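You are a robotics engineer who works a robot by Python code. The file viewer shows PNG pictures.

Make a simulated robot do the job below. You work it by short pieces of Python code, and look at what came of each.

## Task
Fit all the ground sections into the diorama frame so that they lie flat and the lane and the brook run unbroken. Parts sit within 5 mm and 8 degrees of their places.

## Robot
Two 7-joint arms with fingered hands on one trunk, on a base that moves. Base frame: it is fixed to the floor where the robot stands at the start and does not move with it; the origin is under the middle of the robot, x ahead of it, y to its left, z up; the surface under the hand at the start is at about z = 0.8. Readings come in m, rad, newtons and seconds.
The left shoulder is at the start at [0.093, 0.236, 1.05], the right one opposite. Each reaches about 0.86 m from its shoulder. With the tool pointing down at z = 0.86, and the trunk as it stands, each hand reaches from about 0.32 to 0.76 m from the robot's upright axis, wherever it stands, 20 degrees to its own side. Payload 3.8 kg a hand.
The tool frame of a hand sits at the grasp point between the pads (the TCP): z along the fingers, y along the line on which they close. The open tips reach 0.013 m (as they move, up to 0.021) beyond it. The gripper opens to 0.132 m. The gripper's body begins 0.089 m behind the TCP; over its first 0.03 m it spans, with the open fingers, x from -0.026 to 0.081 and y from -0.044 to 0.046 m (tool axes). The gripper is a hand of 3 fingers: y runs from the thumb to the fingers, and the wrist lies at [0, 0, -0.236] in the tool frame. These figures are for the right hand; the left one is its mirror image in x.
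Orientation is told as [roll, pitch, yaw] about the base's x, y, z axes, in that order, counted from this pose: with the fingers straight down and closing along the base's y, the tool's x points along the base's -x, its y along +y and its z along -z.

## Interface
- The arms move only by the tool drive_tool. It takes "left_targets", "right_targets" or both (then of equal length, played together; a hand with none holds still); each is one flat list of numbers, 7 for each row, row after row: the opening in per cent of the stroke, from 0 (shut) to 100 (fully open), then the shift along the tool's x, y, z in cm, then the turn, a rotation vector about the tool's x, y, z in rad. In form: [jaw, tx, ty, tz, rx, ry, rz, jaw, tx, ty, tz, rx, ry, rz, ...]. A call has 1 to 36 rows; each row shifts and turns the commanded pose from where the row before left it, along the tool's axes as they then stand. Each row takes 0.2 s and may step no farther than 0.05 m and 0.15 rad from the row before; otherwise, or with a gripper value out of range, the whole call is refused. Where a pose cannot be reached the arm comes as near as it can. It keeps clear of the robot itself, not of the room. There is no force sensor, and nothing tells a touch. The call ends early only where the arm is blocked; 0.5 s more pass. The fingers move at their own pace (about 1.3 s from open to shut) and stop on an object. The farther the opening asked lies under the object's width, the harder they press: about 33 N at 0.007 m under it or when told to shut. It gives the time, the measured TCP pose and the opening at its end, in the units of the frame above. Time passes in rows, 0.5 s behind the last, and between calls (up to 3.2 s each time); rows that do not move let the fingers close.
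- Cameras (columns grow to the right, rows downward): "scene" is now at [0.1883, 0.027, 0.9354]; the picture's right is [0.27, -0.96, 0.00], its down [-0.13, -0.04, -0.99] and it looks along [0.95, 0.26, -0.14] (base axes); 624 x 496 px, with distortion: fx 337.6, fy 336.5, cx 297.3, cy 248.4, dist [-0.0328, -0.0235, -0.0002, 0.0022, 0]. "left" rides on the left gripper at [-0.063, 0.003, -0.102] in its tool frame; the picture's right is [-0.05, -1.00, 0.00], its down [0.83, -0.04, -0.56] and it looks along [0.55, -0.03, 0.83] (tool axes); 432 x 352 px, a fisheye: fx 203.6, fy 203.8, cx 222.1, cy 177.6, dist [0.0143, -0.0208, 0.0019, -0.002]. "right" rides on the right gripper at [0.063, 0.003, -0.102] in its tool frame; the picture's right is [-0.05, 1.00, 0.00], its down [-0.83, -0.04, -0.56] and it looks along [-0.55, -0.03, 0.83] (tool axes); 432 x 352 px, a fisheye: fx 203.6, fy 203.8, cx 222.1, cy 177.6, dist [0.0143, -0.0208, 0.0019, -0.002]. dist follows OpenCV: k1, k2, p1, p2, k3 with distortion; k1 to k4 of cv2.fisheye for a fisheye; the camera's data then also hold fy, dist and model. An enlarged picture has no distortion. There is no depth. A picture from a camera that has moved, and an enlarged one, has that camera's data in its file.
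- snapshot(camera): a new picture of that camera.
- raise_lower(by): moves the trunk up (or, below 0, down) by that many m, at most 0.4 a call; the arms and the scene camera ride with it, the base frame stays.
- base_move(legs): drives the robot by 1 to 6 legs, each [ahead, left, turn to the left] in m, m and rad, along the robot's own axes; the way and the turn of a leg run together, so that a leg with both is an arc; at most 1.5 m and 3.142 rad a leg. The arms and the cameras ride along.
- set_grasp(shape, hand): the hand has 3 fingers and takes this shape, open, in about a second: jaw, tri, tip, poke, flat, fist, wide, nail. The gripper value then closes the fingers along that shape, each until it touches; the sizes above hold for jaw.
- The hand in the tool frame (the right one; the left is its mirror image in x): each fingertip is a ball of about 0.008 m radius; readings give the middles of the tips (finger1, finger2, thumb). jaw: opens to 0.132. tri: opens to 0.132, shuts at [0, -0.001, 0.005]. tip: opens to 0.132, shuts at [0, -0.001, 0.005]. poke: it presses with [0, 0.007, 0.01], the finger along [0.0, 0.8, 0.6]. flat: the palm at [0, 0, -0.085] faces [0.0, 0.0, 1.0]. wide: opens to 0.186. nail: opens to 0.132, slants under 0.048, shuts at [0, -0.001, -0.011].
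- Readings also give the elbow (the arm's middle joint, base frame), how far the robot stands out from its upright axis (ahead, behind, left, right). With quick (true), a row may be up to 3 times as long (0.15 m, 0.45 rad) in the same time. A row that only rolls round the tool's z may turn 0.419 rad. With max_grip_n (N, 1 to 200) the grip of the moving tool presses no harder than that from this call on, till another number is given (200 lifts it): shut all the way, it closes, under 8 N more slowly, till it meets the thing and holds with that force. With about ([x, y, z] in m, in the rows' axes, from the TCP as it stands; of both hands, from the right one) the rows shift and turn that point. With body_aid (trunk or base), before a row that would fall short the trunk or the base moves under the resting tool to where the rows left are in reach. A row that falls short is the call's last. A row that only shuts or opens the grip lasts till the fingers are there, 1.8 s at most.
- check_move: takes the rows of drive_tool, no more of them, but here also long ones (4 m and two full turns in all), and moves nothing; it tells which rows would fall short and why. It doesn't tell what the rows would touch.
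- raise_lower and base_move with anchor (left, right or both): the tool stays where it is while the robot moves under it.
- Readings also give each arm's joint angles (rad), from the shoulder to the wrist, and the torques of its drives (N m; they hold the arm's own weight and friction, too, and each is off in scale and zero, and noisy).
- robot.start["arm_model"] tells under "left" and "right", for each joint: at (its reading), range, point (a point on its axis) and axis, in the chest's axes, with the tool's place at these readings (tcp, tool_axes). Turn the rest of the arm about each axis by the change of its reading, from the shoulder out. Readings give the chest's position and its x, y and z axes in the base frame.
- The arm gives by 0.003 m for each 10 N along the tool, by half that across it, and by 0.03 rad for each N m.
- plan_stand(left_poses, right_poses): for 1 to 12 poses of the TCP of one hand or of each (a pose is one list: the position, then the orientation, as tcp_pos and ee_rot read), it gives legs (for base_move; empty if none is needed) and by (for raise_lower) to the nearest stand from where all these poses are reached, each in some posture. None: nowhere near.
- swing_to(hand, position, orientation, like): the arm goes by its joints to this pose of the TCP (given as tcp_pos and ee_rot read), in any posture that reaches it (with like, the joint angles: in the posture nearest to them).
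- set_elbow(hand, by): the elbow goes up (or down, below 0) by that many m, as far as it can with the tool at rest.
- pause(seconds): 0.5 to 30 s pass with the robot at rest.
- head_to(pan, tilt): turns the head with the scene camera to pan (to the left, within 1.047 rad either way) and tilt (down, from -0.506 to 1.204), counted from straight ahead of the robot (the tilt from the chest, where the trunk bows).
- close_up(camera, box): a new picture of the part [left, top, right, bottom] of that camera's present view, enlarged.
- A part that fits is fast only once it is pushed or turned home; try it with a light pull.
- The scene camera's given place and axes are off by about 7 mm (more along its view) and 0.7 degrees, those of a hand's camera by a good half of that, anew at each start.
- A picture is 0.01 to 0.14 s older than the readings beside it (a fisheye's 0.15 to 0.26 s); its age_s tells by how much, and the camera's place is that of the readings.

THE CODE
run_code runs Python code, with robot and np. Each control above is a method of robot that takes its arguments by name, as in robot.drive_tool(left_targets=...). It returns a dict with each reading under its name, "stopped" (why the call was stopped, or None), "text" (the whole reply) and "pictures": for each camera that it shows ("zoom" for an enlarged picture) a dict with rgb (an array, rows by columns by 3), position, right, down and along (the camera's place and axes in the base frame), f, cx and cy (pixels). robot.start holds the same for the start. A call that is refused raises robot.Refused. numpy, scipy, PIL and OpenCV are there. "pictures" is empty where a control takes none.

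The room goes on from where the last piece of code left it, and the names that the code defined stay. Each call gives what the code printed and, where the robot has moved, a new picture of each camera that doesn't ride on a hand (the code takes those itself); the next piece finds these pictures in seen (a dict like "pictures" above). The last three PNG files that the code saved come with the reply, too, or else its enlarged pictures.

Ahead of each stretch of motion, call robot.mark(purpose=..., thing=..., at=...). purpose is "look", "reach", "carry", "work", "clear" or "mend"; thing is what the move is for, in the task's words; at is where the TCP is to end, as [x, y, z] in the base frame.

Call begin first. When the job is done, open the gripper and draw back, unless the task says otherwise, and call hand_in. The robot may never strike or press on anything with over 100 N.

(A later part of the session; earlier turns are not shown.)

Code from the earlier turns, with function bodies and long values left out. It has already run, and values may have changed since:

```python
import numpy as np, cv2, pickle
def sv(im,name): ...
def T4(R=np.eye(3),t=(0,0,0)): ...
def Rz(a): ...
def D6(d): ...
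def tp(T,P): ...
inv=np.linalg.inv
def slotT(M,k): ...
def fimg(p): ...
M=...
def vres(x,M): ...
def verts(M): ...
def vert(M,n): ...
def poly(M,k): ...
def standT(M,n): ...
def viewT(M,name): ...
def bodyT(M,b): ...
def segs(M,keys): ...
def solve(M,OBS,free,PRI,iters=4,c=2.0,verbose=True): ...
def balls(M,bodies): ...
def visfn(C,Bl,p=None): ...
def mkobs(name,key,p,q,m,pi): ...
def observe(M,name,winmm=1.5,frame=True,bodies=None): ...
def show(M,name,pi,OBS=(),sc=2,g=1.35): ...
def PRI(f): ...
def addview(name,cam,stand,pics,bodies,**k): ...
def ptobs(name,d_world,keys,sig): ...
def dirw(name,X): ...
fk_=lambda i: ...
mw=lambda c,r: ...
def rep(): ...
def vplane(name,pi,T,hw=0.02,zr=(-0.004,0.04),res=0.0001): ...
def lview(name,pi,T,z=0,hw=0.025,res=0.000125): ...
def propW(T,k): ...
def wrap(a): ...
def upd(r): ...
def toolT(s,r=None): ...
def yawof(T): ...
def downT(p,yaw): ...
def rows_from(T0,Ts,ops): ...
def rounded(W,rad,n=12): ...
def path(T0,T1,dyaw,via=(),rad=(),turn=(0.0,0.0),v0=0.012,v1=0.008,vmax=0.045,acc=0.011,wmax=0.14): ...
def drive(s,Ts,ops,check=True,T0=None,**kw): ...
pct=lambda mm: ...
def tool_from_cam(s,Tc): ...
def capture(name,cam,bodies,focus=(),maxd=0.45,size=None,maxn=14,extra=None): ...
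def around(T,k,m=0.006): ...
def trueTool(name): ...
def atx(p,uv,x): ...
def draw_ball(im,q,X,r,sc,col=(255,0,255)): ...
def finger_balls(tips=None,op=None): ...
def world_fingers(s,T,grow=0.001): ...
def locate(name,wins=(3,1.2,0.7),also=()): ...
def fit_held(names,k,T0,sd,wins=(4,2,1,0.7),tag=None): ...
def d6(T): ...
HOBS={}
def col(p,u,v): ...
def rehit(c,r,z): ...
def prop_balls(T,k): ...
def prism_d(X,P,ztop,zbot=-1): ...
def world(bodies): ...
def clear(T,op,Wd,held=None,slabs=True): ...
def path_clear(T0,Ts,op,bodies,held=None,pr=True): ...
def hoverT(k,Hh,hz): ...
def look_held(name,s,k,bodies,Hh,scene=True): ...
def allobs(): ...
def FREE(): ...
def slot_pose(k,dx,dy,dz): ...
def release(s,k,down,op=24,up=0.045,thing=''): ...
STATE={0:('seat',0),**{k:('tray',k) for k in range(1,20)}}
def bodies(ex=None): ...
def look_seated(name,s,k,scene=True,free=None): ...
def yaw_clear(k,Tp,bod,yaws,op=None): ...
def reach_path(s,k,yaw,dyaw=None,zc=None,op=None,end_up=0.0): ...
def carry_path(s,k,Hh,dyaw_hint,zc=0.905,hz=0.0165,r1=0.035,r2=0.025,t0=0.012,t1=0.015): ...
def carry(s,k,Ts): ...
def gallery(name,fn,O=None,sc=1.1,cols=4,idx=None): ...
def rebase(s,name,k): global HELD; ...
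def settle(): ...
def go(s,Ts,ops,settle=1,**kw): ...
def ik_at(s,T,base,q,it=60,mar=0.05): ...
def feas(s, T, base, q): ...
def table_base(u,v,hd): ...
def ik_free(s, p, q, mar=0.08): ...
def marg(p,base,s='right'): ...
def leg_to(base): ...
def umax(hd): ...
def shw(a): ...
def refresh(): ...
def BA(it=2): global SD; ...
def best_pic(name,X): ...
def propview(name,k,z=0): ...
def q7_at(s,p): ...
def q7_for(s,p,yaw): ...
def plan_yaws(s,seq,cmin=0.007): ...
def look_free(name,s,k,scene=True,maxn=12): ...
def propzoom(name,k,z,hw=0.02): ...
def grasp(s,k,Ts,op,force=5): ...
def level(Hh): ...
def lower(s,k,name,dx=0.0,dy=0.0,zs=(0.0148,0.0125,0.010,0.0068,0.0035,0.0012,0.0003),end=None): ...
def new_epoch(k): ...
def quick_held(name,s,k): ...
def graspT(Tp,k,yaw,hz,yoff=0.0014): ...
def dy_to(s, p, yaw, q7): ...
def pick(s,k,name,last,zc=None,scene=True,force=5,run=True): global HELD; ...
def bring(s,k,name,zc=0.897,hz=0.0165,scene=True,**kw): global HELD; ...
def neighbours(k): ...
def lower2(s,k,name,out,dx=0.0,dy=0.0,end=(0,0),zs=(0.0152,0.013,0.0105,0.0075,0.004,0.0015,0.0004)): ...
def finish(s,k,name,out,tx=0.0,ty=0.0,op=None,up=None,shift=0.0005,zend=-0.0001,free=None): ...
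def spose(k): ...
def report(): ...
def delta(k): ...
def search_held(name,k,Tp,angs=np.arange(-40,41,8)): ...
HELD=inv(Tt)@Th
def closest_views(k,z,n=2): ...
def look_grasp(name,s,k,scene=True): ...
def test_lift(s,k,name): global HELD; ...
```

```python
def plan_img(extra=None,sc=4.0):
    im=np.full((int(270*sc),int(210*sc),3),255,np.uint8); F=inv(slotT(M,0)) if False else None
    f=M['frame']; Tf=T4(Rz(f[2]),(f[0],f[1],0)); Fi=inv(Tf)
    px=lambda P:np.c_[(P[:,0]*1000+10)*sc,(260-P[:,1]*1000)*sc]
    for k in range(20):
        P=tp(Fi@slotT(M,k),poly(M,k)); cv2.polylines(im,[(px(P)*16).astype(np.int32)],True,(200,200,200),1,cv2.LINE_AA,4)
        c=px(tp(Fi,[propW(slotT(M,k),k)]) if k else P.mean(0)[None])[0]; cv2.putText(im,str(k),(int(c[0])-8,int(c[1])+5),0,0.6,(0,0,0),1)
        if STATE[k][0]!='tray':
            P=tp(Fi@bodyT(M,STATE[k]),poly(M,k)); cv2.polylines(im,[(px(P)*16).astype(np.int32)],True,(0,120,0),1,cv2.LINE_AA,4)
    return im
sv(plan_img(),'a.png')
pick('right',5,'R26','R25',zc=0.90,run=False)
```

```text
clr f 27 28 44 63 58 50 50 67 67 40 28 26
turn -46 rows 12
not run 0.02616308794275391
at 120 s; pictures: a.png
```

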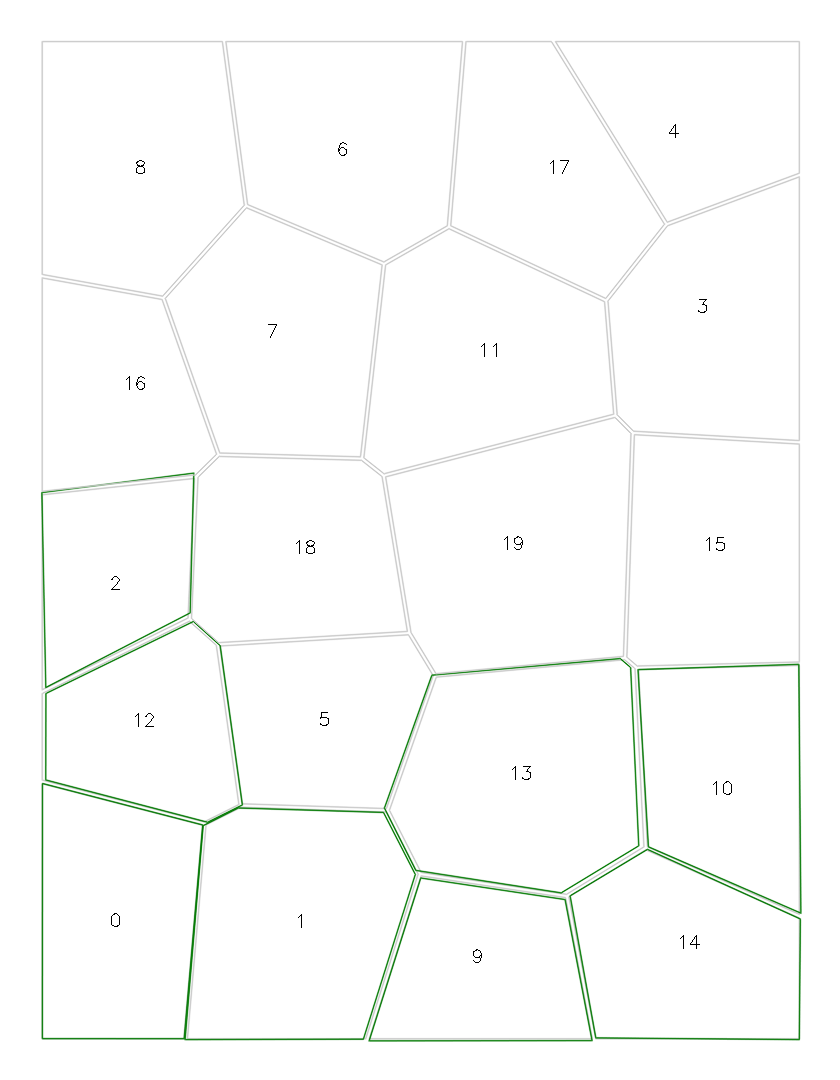

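```python
pick('right',5,'R26','R25',zc=0.90)
```

```text
clr f 27 28 44 63 58 50 50 67 67 40 28 26
turn -46 rows 12
right rows 14 t 123.8 err mm [-0.2 -0.2  0.8] mrad [-1.  2.  1.] open 6.6 q [2.0, 1.11, -1.55, 0.81, 1.82, -1.5, 2.28]
R26 n 30 med 0.80 out 1 dv [ 0.7  0.3 -0.8  2.3  0.7  1.7] sd [0.09 0.04 0.04 0.19 0.3  0.16]
true-cmd [ 3.07 -1.71  0.66] true-est [ 0.29  0.13 -1.24 -0.38 -0.51 -1.99]
SR26 n 80 med 0.60 out 0 dv [-0.1 -0.1  0.2 -0.2  0.6 -0.1] sd [0.08 0.04 0.05 0.09 0.18 0.06]
search (70, 24)
held 5 [('R26', 0, 6, 0.7), ('R26', 3, 33, 1.5), ('R26', 4, 31, 0.3), ('SR26', 0, 32, 0.9), ('SR26', 1, 14, 0.5), ('SR26', 3, 7, 0.2), ('SR26', 4, 8, 0.6)]
  d [-0.04  0.19  0.43 -2.9  26.37 -1.37] sd [0.04 0.04 0.05 2.81 2.93 3.  ]
moved on the tray [ 1.   0.8  0.3  5.2 14.5 35.7] prop in tool [-0.2  2.6 24.4] tilt in tool [-13.  10.] tips [[0.0122, 0.0116, 0.0054], [-0.012, 0.0134, 0.005], [-0.0004, -0.0121, 0.0035]]
at 124 s; pictures: scene, a.png
```

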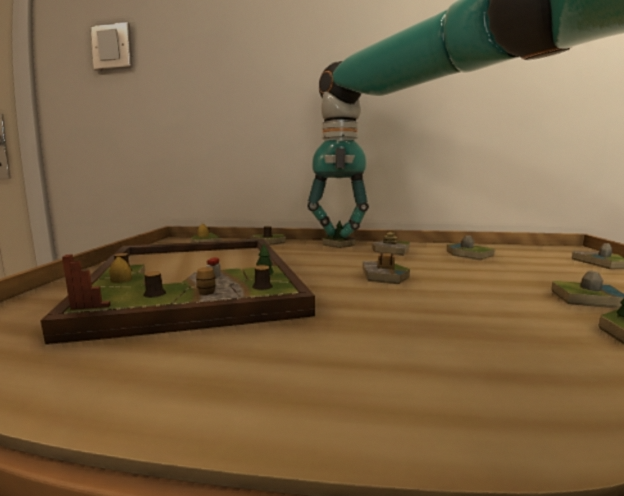

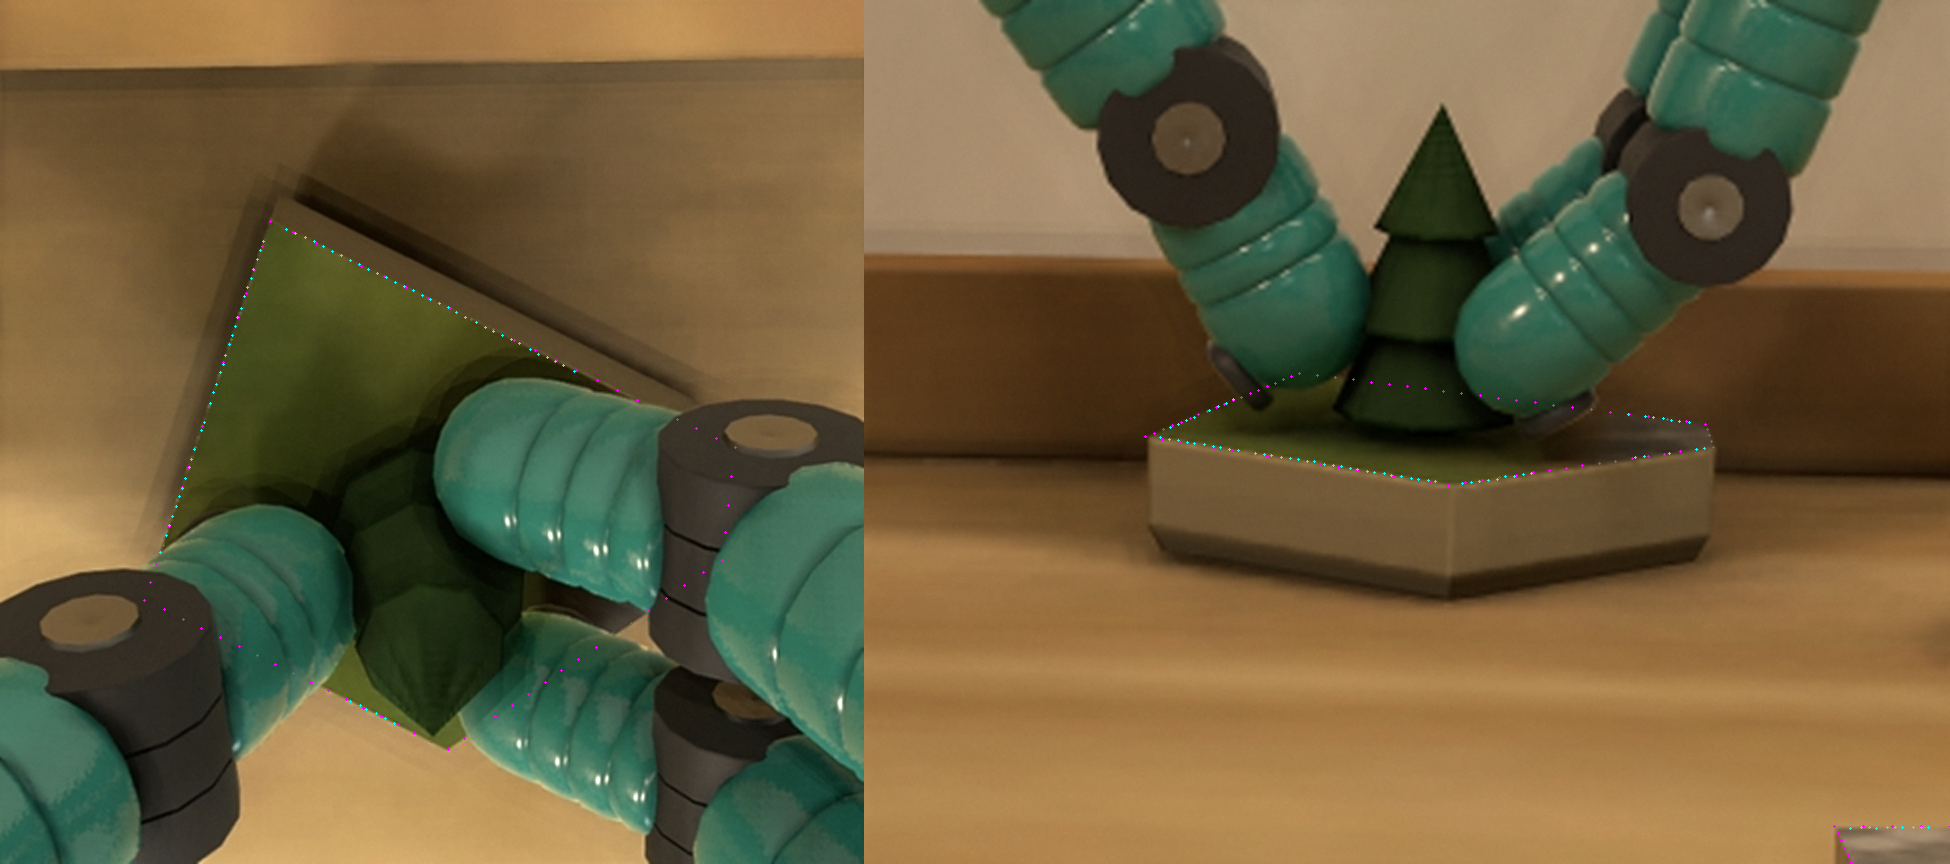

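```python
OFF={}
def hoverT(k,Hh,hz): return slotT(M,k)@T4(t=(*OFF.get(k,(0,0)),hz))@inv(Hh)
OFF[5]=(0.0,0.005)
bring('right',5,'R27',zc=0.90)
```

```text
turn 52 rows 12
 clr f 27 34 54 83 65 50 58 61 46 39 27 22
 clr h 17 18 34 64 44 41 41 38 24 19 13 5(slab12)
right rows 12 t 126.7 err mm [ 0.3 -0.1 -1.2] mrad [ 2. -1. -6.] open 6.6 q [2.15, 0.93, -1.46, 1.59, 1.76, -1.51, 2.38]
R27 n 42 med 0.66 out 2 dv [ 0.5 -0.5  0.3 -0.1 -0.5 -0.8] sd [0.04 0.04 0.02 0.21 0.19 0.13]
true-cmd [ 2.54 -1.78  0.29] true-est [ 0.35 -0.54  0.63 -1.31  3.55  4.16]
held 5 [('R27', 3, 31, 0.3), ('R27', 4, 36, 0.3)]
  d [ 5.000e-02  1.000e-01 -1.000e-02  2.820e+00 -2.033e+01  3.429e+01] sd [ 0.08  0.33  0.99 29.73 19.55  4.49]
SR27 n 74 med 0.62 out 0 dv [-0.1 -0.1  0.3 -0.2  0.7 -0. ] sd [0.09 0.04 0.06 0.1  0.2  0.06]
held 5 [('R27', 3, 31, 0.5), ('R27', 4, 35, 1.3), ('SR27', 0, 66, 0.9), ('SR27', 1, 17, 1.0), ('SR27', 2, 9, 0.8), ('SR27', 4, 11, 0.9)]
  d [ 1.000e-02  1.100e-01  2.200e-01 -9.220e+00 -3.800e-01  2.924e+01] sd [0.04 0.07 0.07 3.61 4.24 3.12]
held vs slot [-0.64  5.2  16.09 -5.45  0.37 25.13]  slip [ 0.   0.1  0.2 -9.2 -0.4 29.2]
at 127 s; pictures: scene, a.png
```

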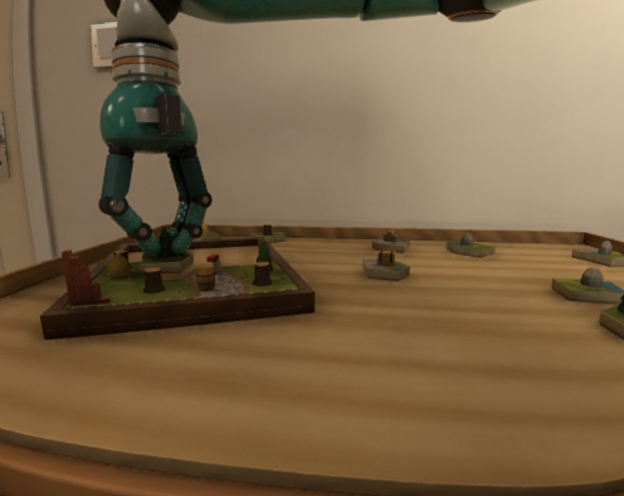

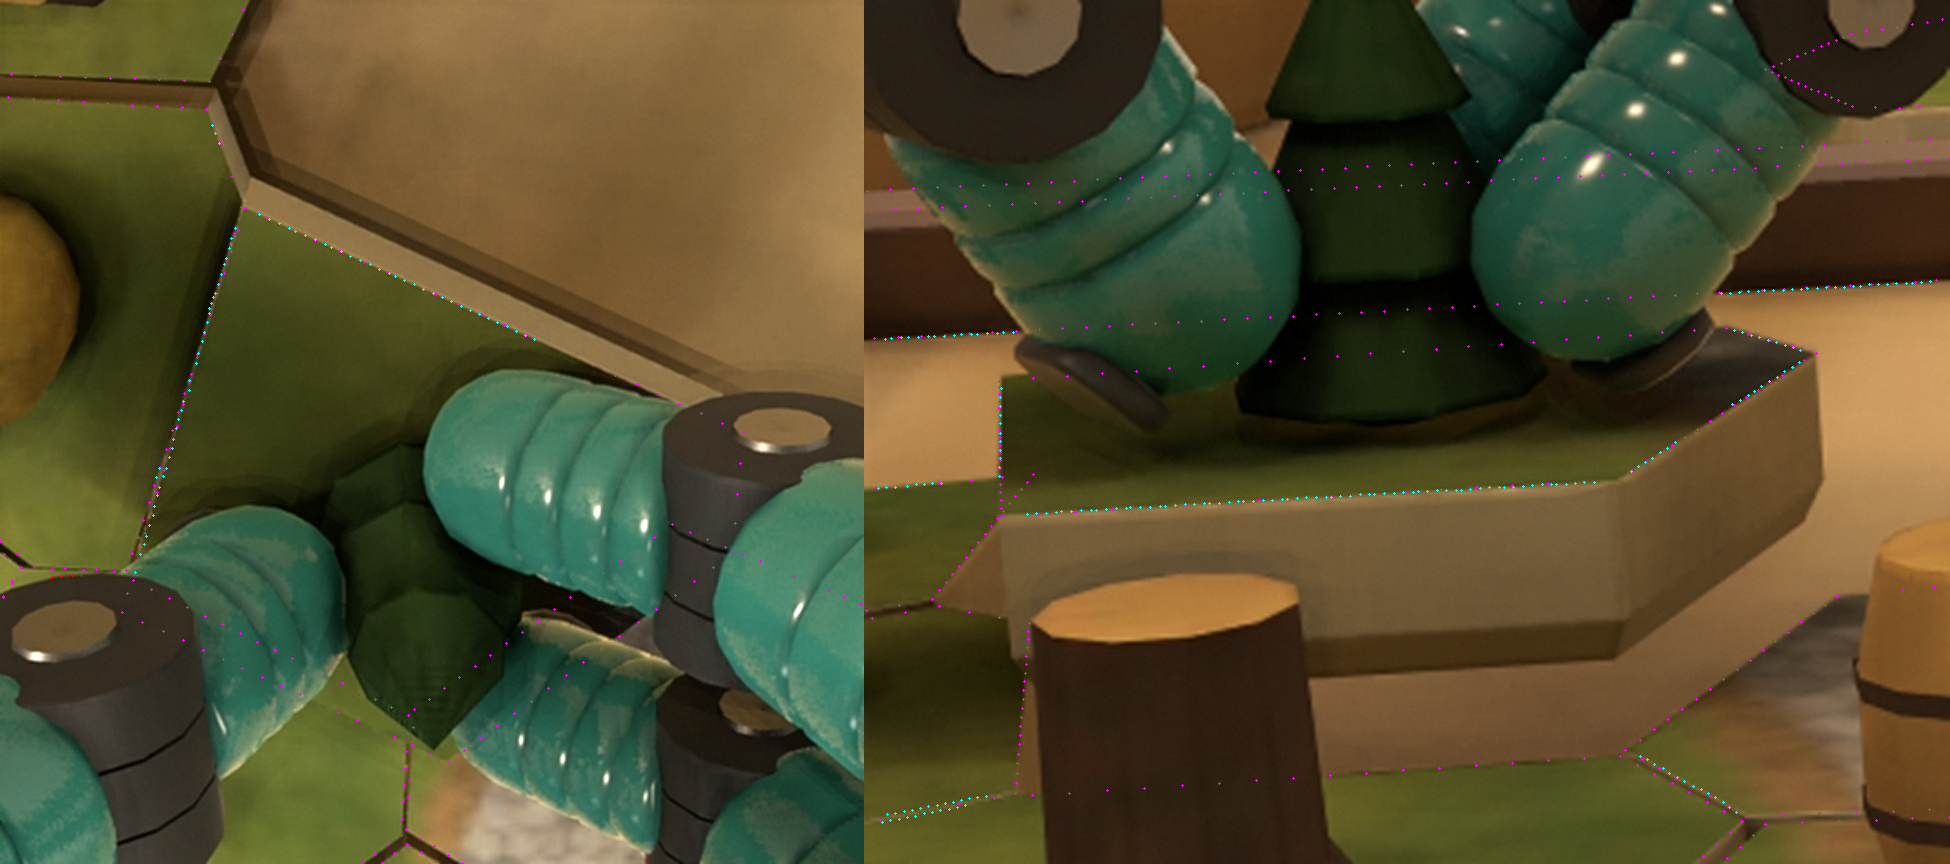

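```python
lower2('right',5,'R27','R28',dx=0.0009,dy=0.0048,end=(0.0005,-0.0001),zs=(0.0148,0.0125,0.0095,0.007,0.005,0.003,0.0015,0.0005))
```

```text
held vs slot [-0.64  5.2  16.09 -5.45  0.37 25.13]
right rows 8 t 129.0 err mm [-0.5  0.2  0.2] mrad [-4.  5.  4.] open 6.6 q [2.13, 0.93, -1.46, 1.62, 1.74, -1.49, 2.41]
R28 n 15 med 0.56 out 0 dv [ 0.8 -0.   0.2  1.2  0.7 -0.4] sd [0.09 0.06 0.06 0.32 0.34 0.26]
true-est [ 0.7   0.16 -0.46  2.84 -4.71 -7.14]
held 5 [('R28', 3, 31, 0.2), ('R28', 4, 29, 0.2)]
  d [ 0.03 -0.05  0.   -0.01  2.28 -2.17] sd [ 0.05  0.14  0.4  11.97 10.76  3.56]
held vs slot [ 0.3   0.42  0.95 -5.63  2.26  4.88]  slip [ 0.  -0.1  0.  -0.   2.3 -2.2]
at 130 s; pictures: scene, a.png
```

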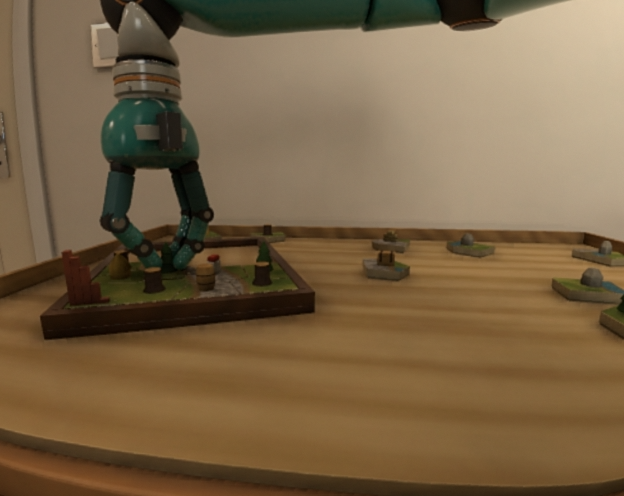

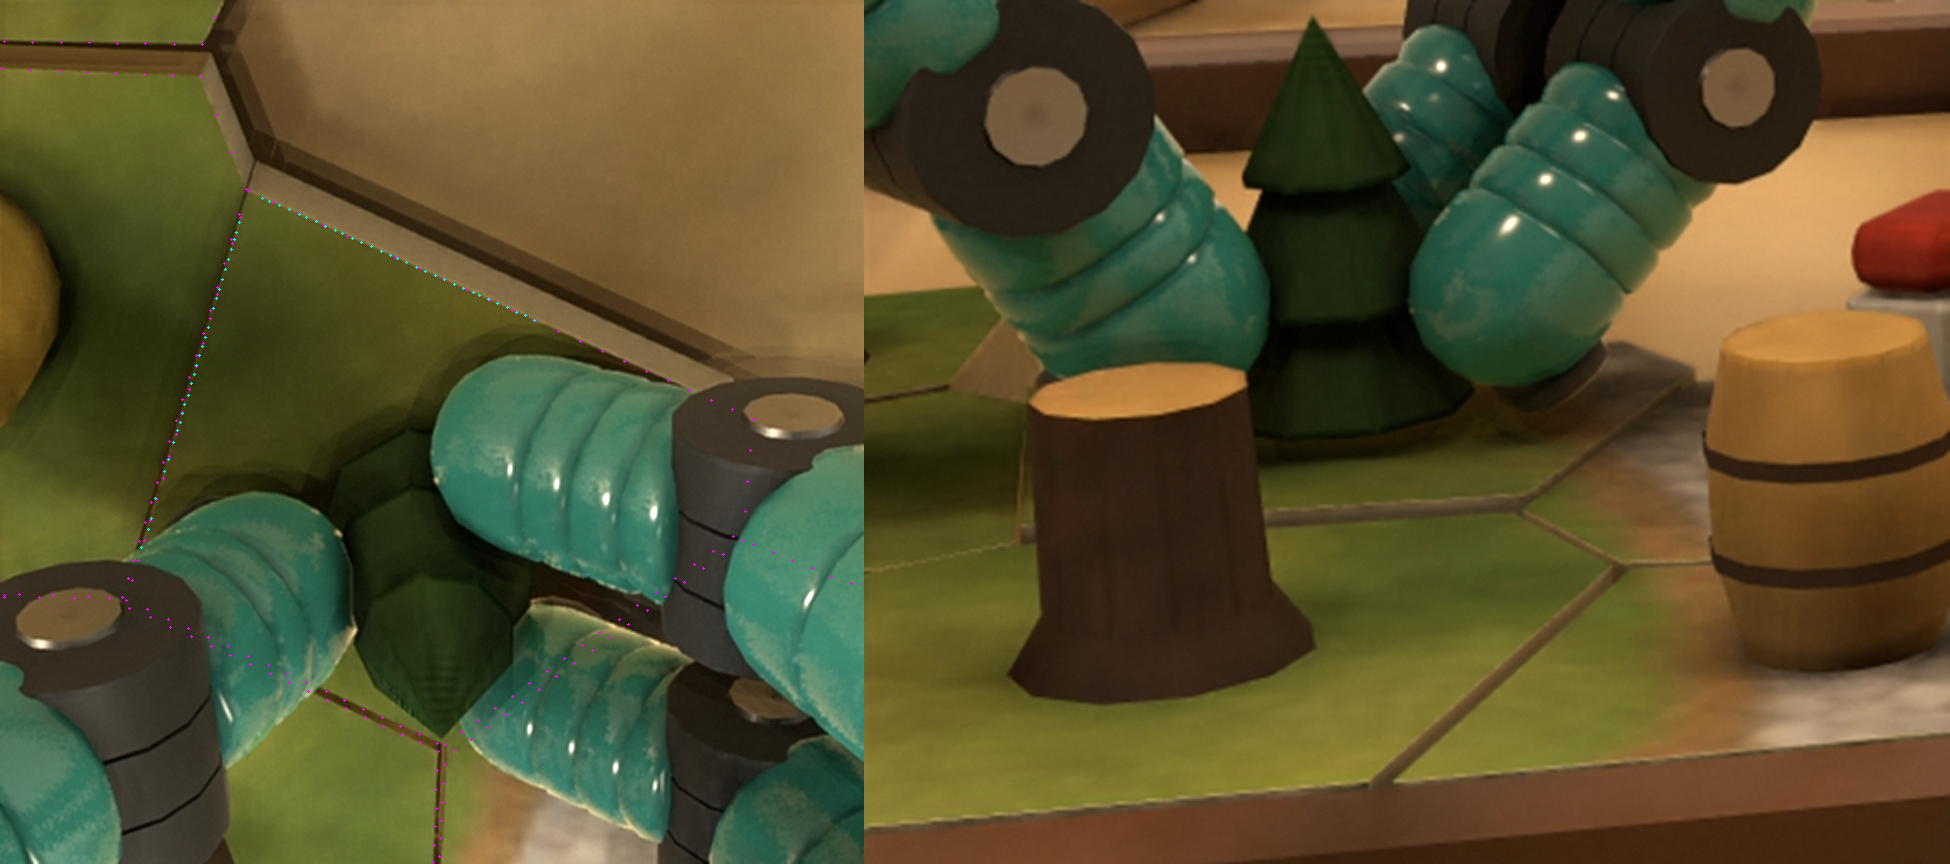

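```python
finish('right',5,'R28','R29',shift=0.0,tx=0.0002,ty=-0.0004)
```

```text
now [ 0.28  0.44  0.94 -5.61 -0.01  4.88] move [-0.69 -0.46 -1.04]
right rows 7 t 132.2 err mm [-0.5 -0.9 -0.2] mrad [-0.  0. -6.] open 24.5 q [2.21, 0.94, -1.44, 1.6, 1.81, -1.57, 2.41]
R29 54 dv [ 0.7  1.2 -0.2  0.7 -0.6 -2.5] true-cmd [ 2.34 -1.24  1.38] true-est [-0.32 -0.64 -0.67 -4.16  2.61  2.48]
s_5 [-0.27 -0.6  -1.72] sd [0.06 0.04 3.  ]
s2_1_4 [-0.68 -0.23  2.83] sd [0.04 0.04 2.33]
s2_12_1 [ 0.59 -0.1  -1.45] sd [0.04 0.04 2.72]
s2_13_2 [-0.75  0.05  3.46] sd [0.05 0.06 3.62]
out [('SR29', (('seat2', 12, 1), 0), -4.3)]
obs 4308 med 0.4 out 12
seated {1: [-0.7, -0.2, 2.8], 2: [0.3, 1.0, 18.7], 5: [-0.3, -0.5, -0.1], 9: [-0.1, -0.5, 1.0], 10: [0.1, 0.2, 8.2], 12: [0.6, -0.0, -1.8], 13: [-0.7, 0.1, 3.3], 14: [0.2, -0.0, -8.3]}
at 133 s; pictures: scene, a.png
```

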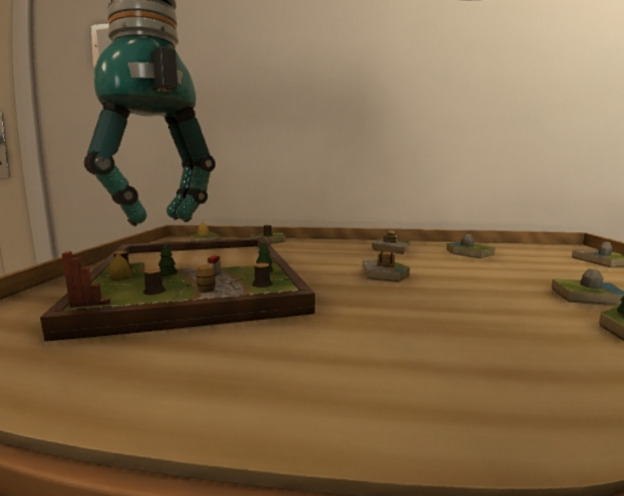

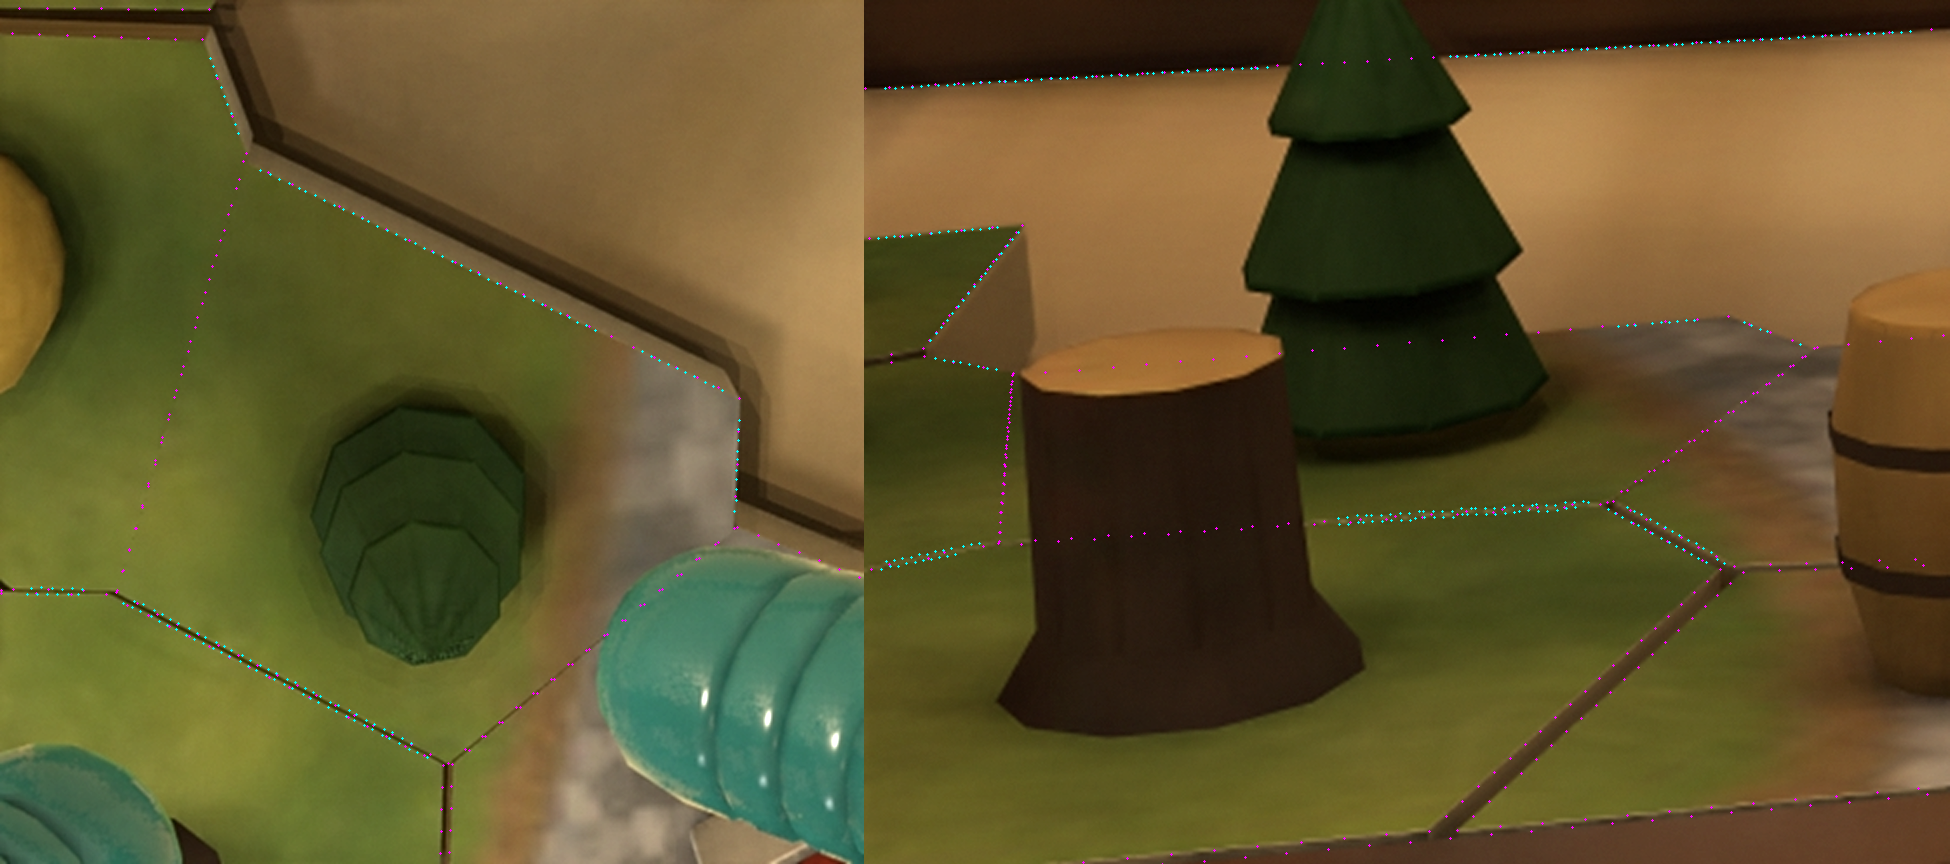

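```python
pick('right',15,'R30','R29',zc=0.90)
```

```text
clr f 28 29 26 25 37 60 65 73 83 67 63 54 43 40
turn -49 rows 14
right rows 16 t 137.1 err mm [-1.3 -1.8  0.2] mrad [ 2. -1.  1.] open 4.6 q [1.96, 2.3, -1.64, 2.26, 1.74, -1.31, 2.48]
R30 n 11 med 0.97 out 0 dv [ 0.3 -0.8 -0.1  0.3  1.1  1.9] sd [0.16 0.1  0.23 0.7  1.03 0.69]
true-cmd [ 2.41 -1.53  0.57] true-est [-0.97  0.45  0.37 -3.12  1.44 -1.56]
SR30 n 72 med 0.64 out 1 dv [ 0.  -0.1  0.3 -0.2  0.5  0. ] sd [0.08 0.04 0.06 0.1  0.2  0.07]
search (81, 16)
held 15 [('R30', 1, 31, 0.2), ('R30', 4, 45, 0.0), ('SR30', 3, 6, 0.8), ('SR30', 4, 22, 0.1)]
  d [-0.46  0.08  0.79  1.42 32.87 -1.3 ] sd [ 0.06  0.05  0.22  6.32 13.51  2.8 ]
moved on the tray [  -1.7   -0.3   -0.7    1.8   46.2 -126.6] prop in tool [ 2.6  1.4 22.8] tilt in tool [-42. -13.] tips [[0.0117, 0.013, 0.0059], [-0.0122, 0.0083, 0.005], [-0.0001, -0.0125, 0.0036]]
at 137 s; pictures: scene, a.png
```

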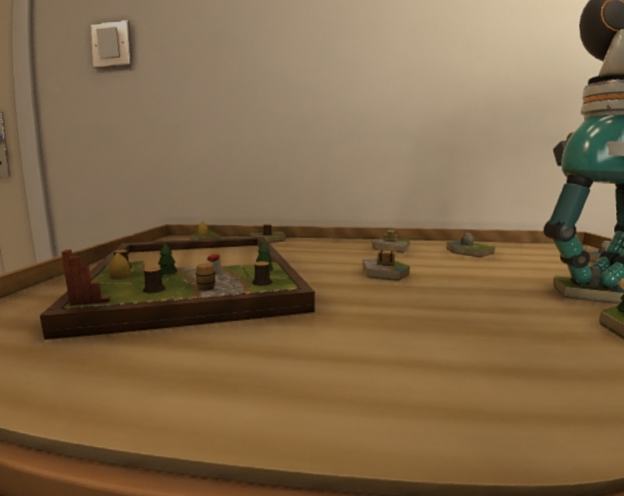

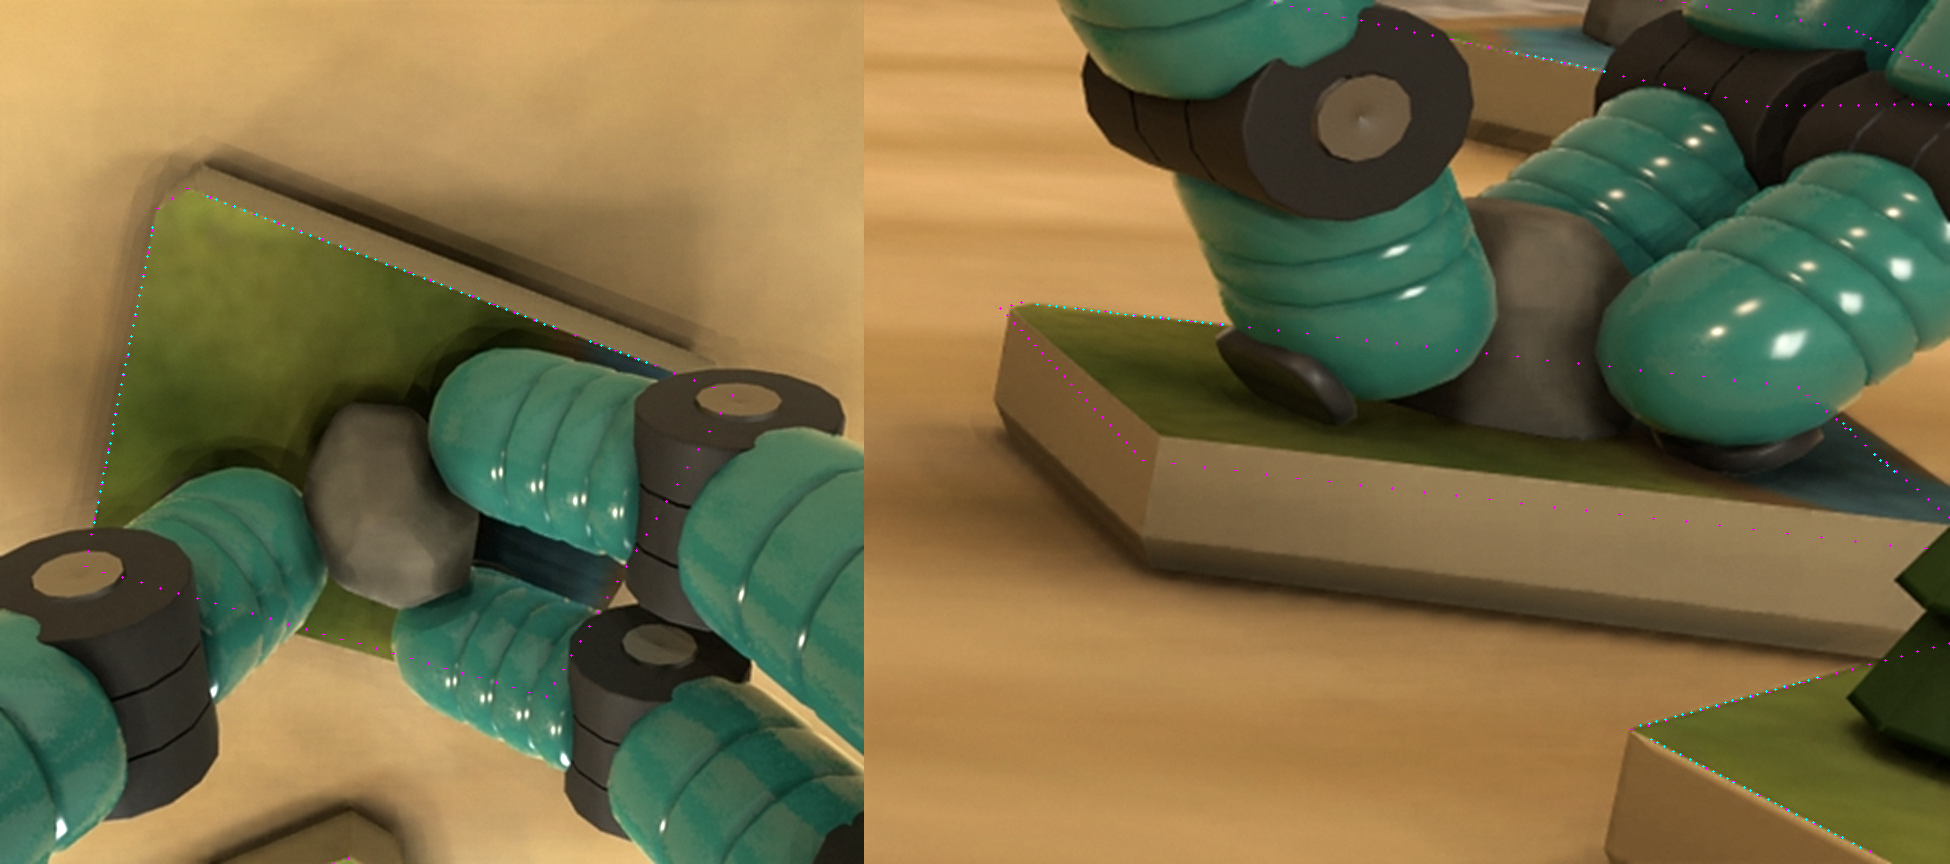

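```python
k=15; Tp=bodyT(M,STATE[k]); Tt=trueTool('R30'); Th=Tt@HELD; d=d6(inv(Tp)@Th); Th0=Tp@T4(Rz(d[5]),(d[0]+0.0005,d[1],0))
Th=fit_held(['R30','SR30'],k,Th0,[.002,.002,.0005,.006,.006,.03],wins=(2.5,1.5,0.7)); print((d6(inv(Tp)@Th)*1000).round(1))
HELD=inv(Tt)@Th
sv(np.hstack([show(M,'R30',0,HOBS['R30'],2),show(M,'SR30',0,HOBS['R30'],1.74)[:864]]),'a.png')
```

```text
held 15 [('R30', 1, 31, 0.8), ('R30', 3, 3, 5.6), ('R30', 4, 46, 0.6), ('SR30', 1, 20, 4.4), ('SR30', 2, 72, 0.5), ('SR30', 4, 22, 0.6)]
  d [-0.48  0.05  0.5  -7.   -7.74  1.68] sd [0.05 0.05 0.07 3.43 2.44 2.75]
[  -1.7   -0.2    0.5   -7.5   -7.3 -124.9]
at 137 s; pictures: a.png
```

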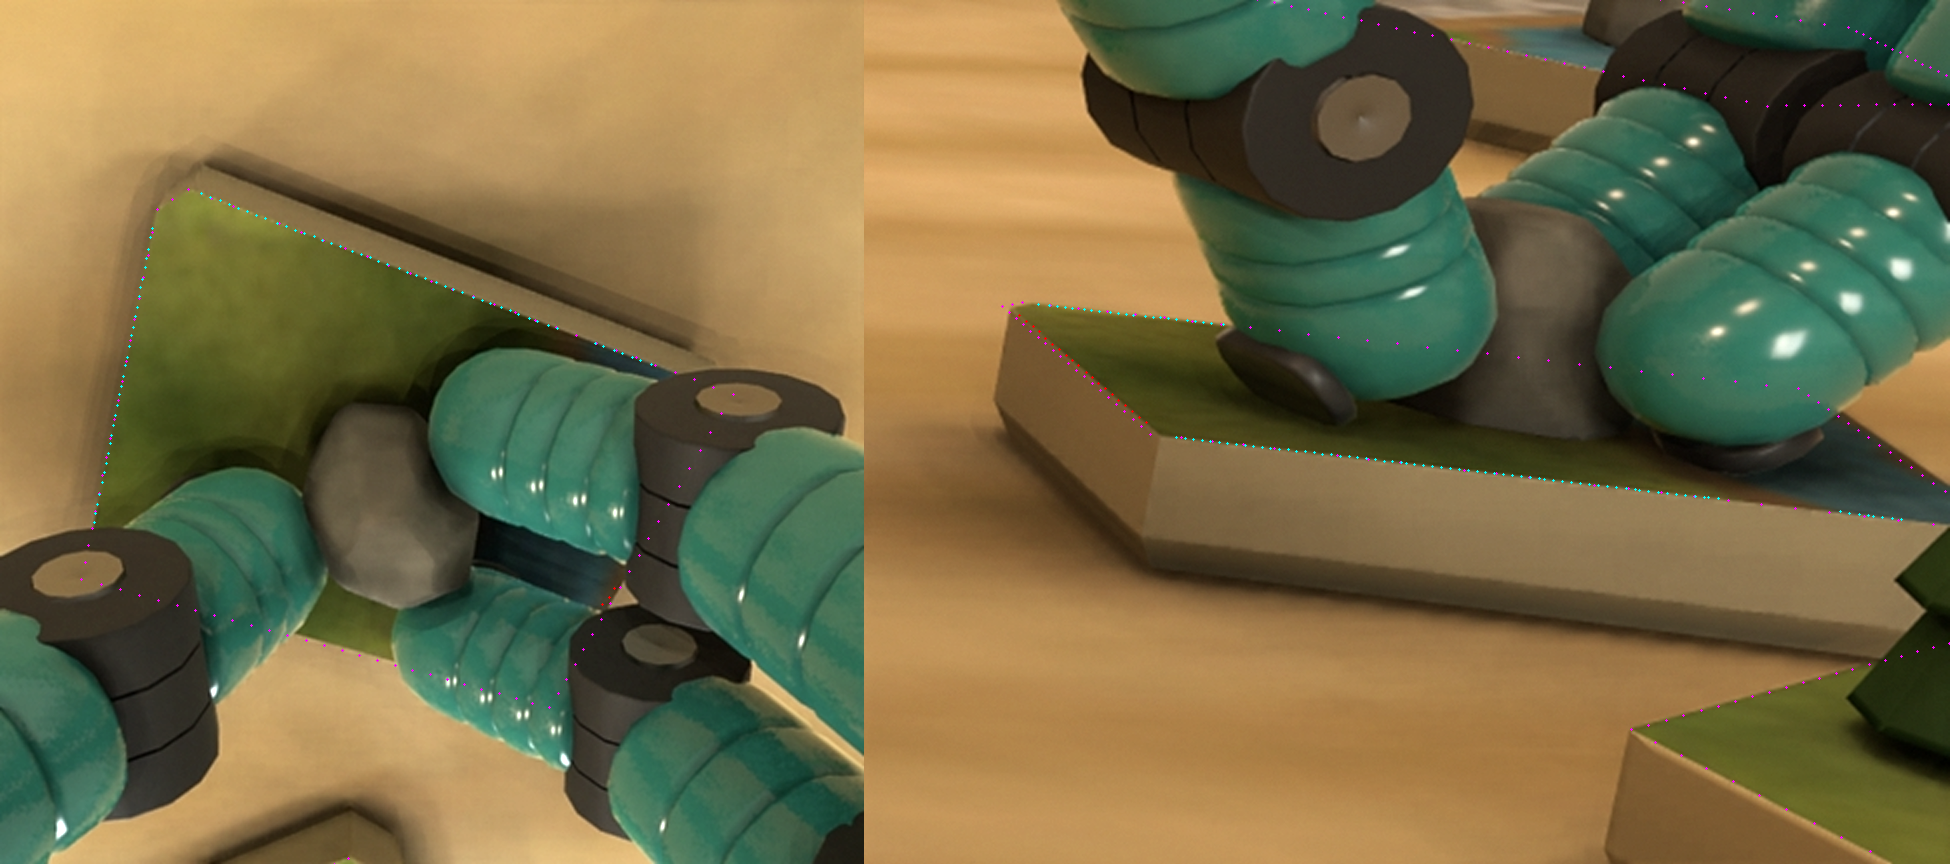

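```python
OFF[15]=(-0.003,0.003)
test_lift('right',15,'R31')
```

```text
right rows 3 t 138.0 err mm [-0.7 -0.6  0.2] mrad [ 4. -1.  1.] open 5.9 q [1.97, 2.32, -1.58, 2.26, 1.79, -1.37, 2.47]
R31 n 12 med 0.73 out 0 dv [-0.5 -0.5 -0.3  0.2 -0.6  1.2] sd [0.17 0.12 0.17 0.68 0.79 0.5 ]
SR31 n 72 med 0.65 out 1 dv [ 0.1 -0.1  0.2 -0.2  0.5  0. ] sd [0.08 0.04 0.06 0.1  0.2  0.07]
held 15 [('R31', 1, 30, 0.1), ('R31', 2, 3, 0.1), ('R31', 4, 45, 0.1)]
  d [-5.800e-01  1.240e+00  1.000e-02  1.085e+01 -8.800e-01  5.210e+00] sd [ 0.59  0.13  1.5  21.53 30.65  5.16]
held 15 [('R31', 1, 30, 0.4), ('R31', 2, 3, 0.2), ('R31', 4, 44, 0.4), ('SR31', 1, 22, 0.4), ('SR31', 2, 70, 0.3), ('SR31', 4, 22, 0.3)]
  d [ 1.800e-01 -1.000e-02 -4.700e-01 -1.067e+01 -1.025e+01 -1.150e+00] sd [0.05 0.05 0.08 4.04 2.3  2.8 ]
slip [ -0.4   1.2  -0.5   0.2 -11.1   4. ]
at 139 s; pictures: scene, a.png
```

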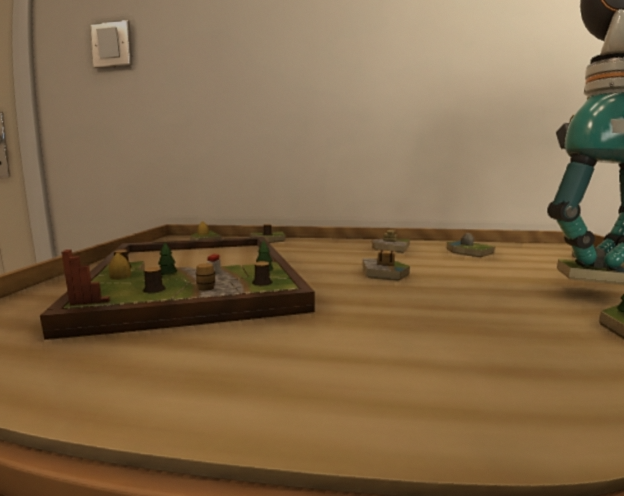

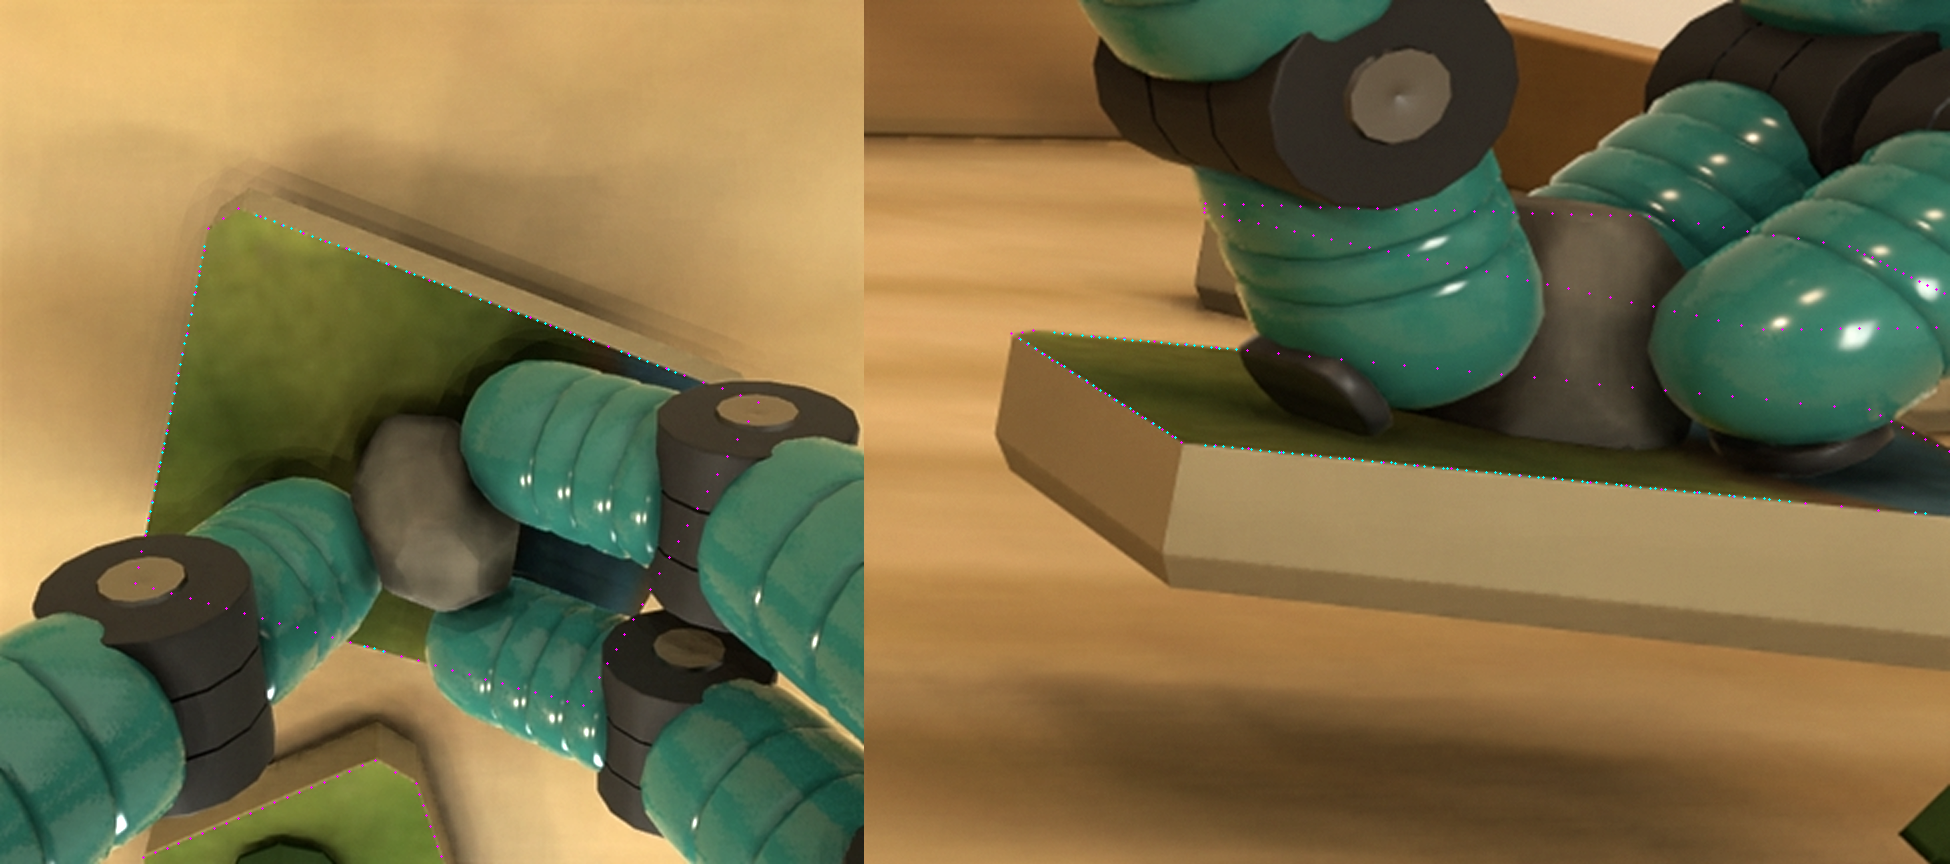

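```python
bring('right',15,'R32',zc=0.897,t0=0.002)
```

```text
turn 129 rows 20
 clr f 45 55 66 73 83 94 83 67 54 47 45 45 45 51 61 54 47 43 32 23
 clr h 32 40 51 60 67 69 53 46 38 29 25 25 26 29 36 25 18 20 15 5(slab13)
right rows 20 t 142.9 err mm [ 0.7  1.9 -0.4] mrad [ 1.  8. -3.] open 3.0 q [2.05, 1.18, -1.44, 1.63, 1.75, -1.47, 0.77]
R32 n 59 med 0.62 out 2 dv [-0.4  1.3  0.1 -0.2  0.8 -0.2] sd [0.03 0.03 0.02 0.13 0.11 0.1 ]
true-cmd [ 2.63 -0.74  0.65] true-est [ 0.05  2.26  0.35 -0.05  8.55  3.21]
held 15 [('R32', 1, 29, 0.0), ('R32', 2, 4, 0.4), ('R32', 4, 43, 0.0)]
  d [-0.2   0.18 -0.17  5.77  7.66  3.94] sd [ 0.31  0.08  0.81 18.32 16.89  4.39]
SR32 n 70 med 0.56 out 0 dv [-0.1 -0.1  0.3 -0.2  0.5  0.1] sd [0.08 0.05 0.07 0.11 0.2  0.07]
held 15 [('R32', 1, 29, 0.2), ('R32', 2, 4, 0.7), ('R32', 4, 43, 0.7), ('SR32', 1, 44, 0.3), ('SR32', 2, 17, 0.4), ('SR32', 4, 16, 1.3)]
  d [-0.08  0.17 -0.41  2.89  3.7   3.57] sd [0.09 0.05 0.23 8.18 4.33 3.17]
held vs slot [-4.13  5.19 15.78 -0.25 11.7   0.48]  slip [-0.1  0.2 -0.4  2.9  3.7  3.6]
at 143 s; pictures: scene, a.png
```

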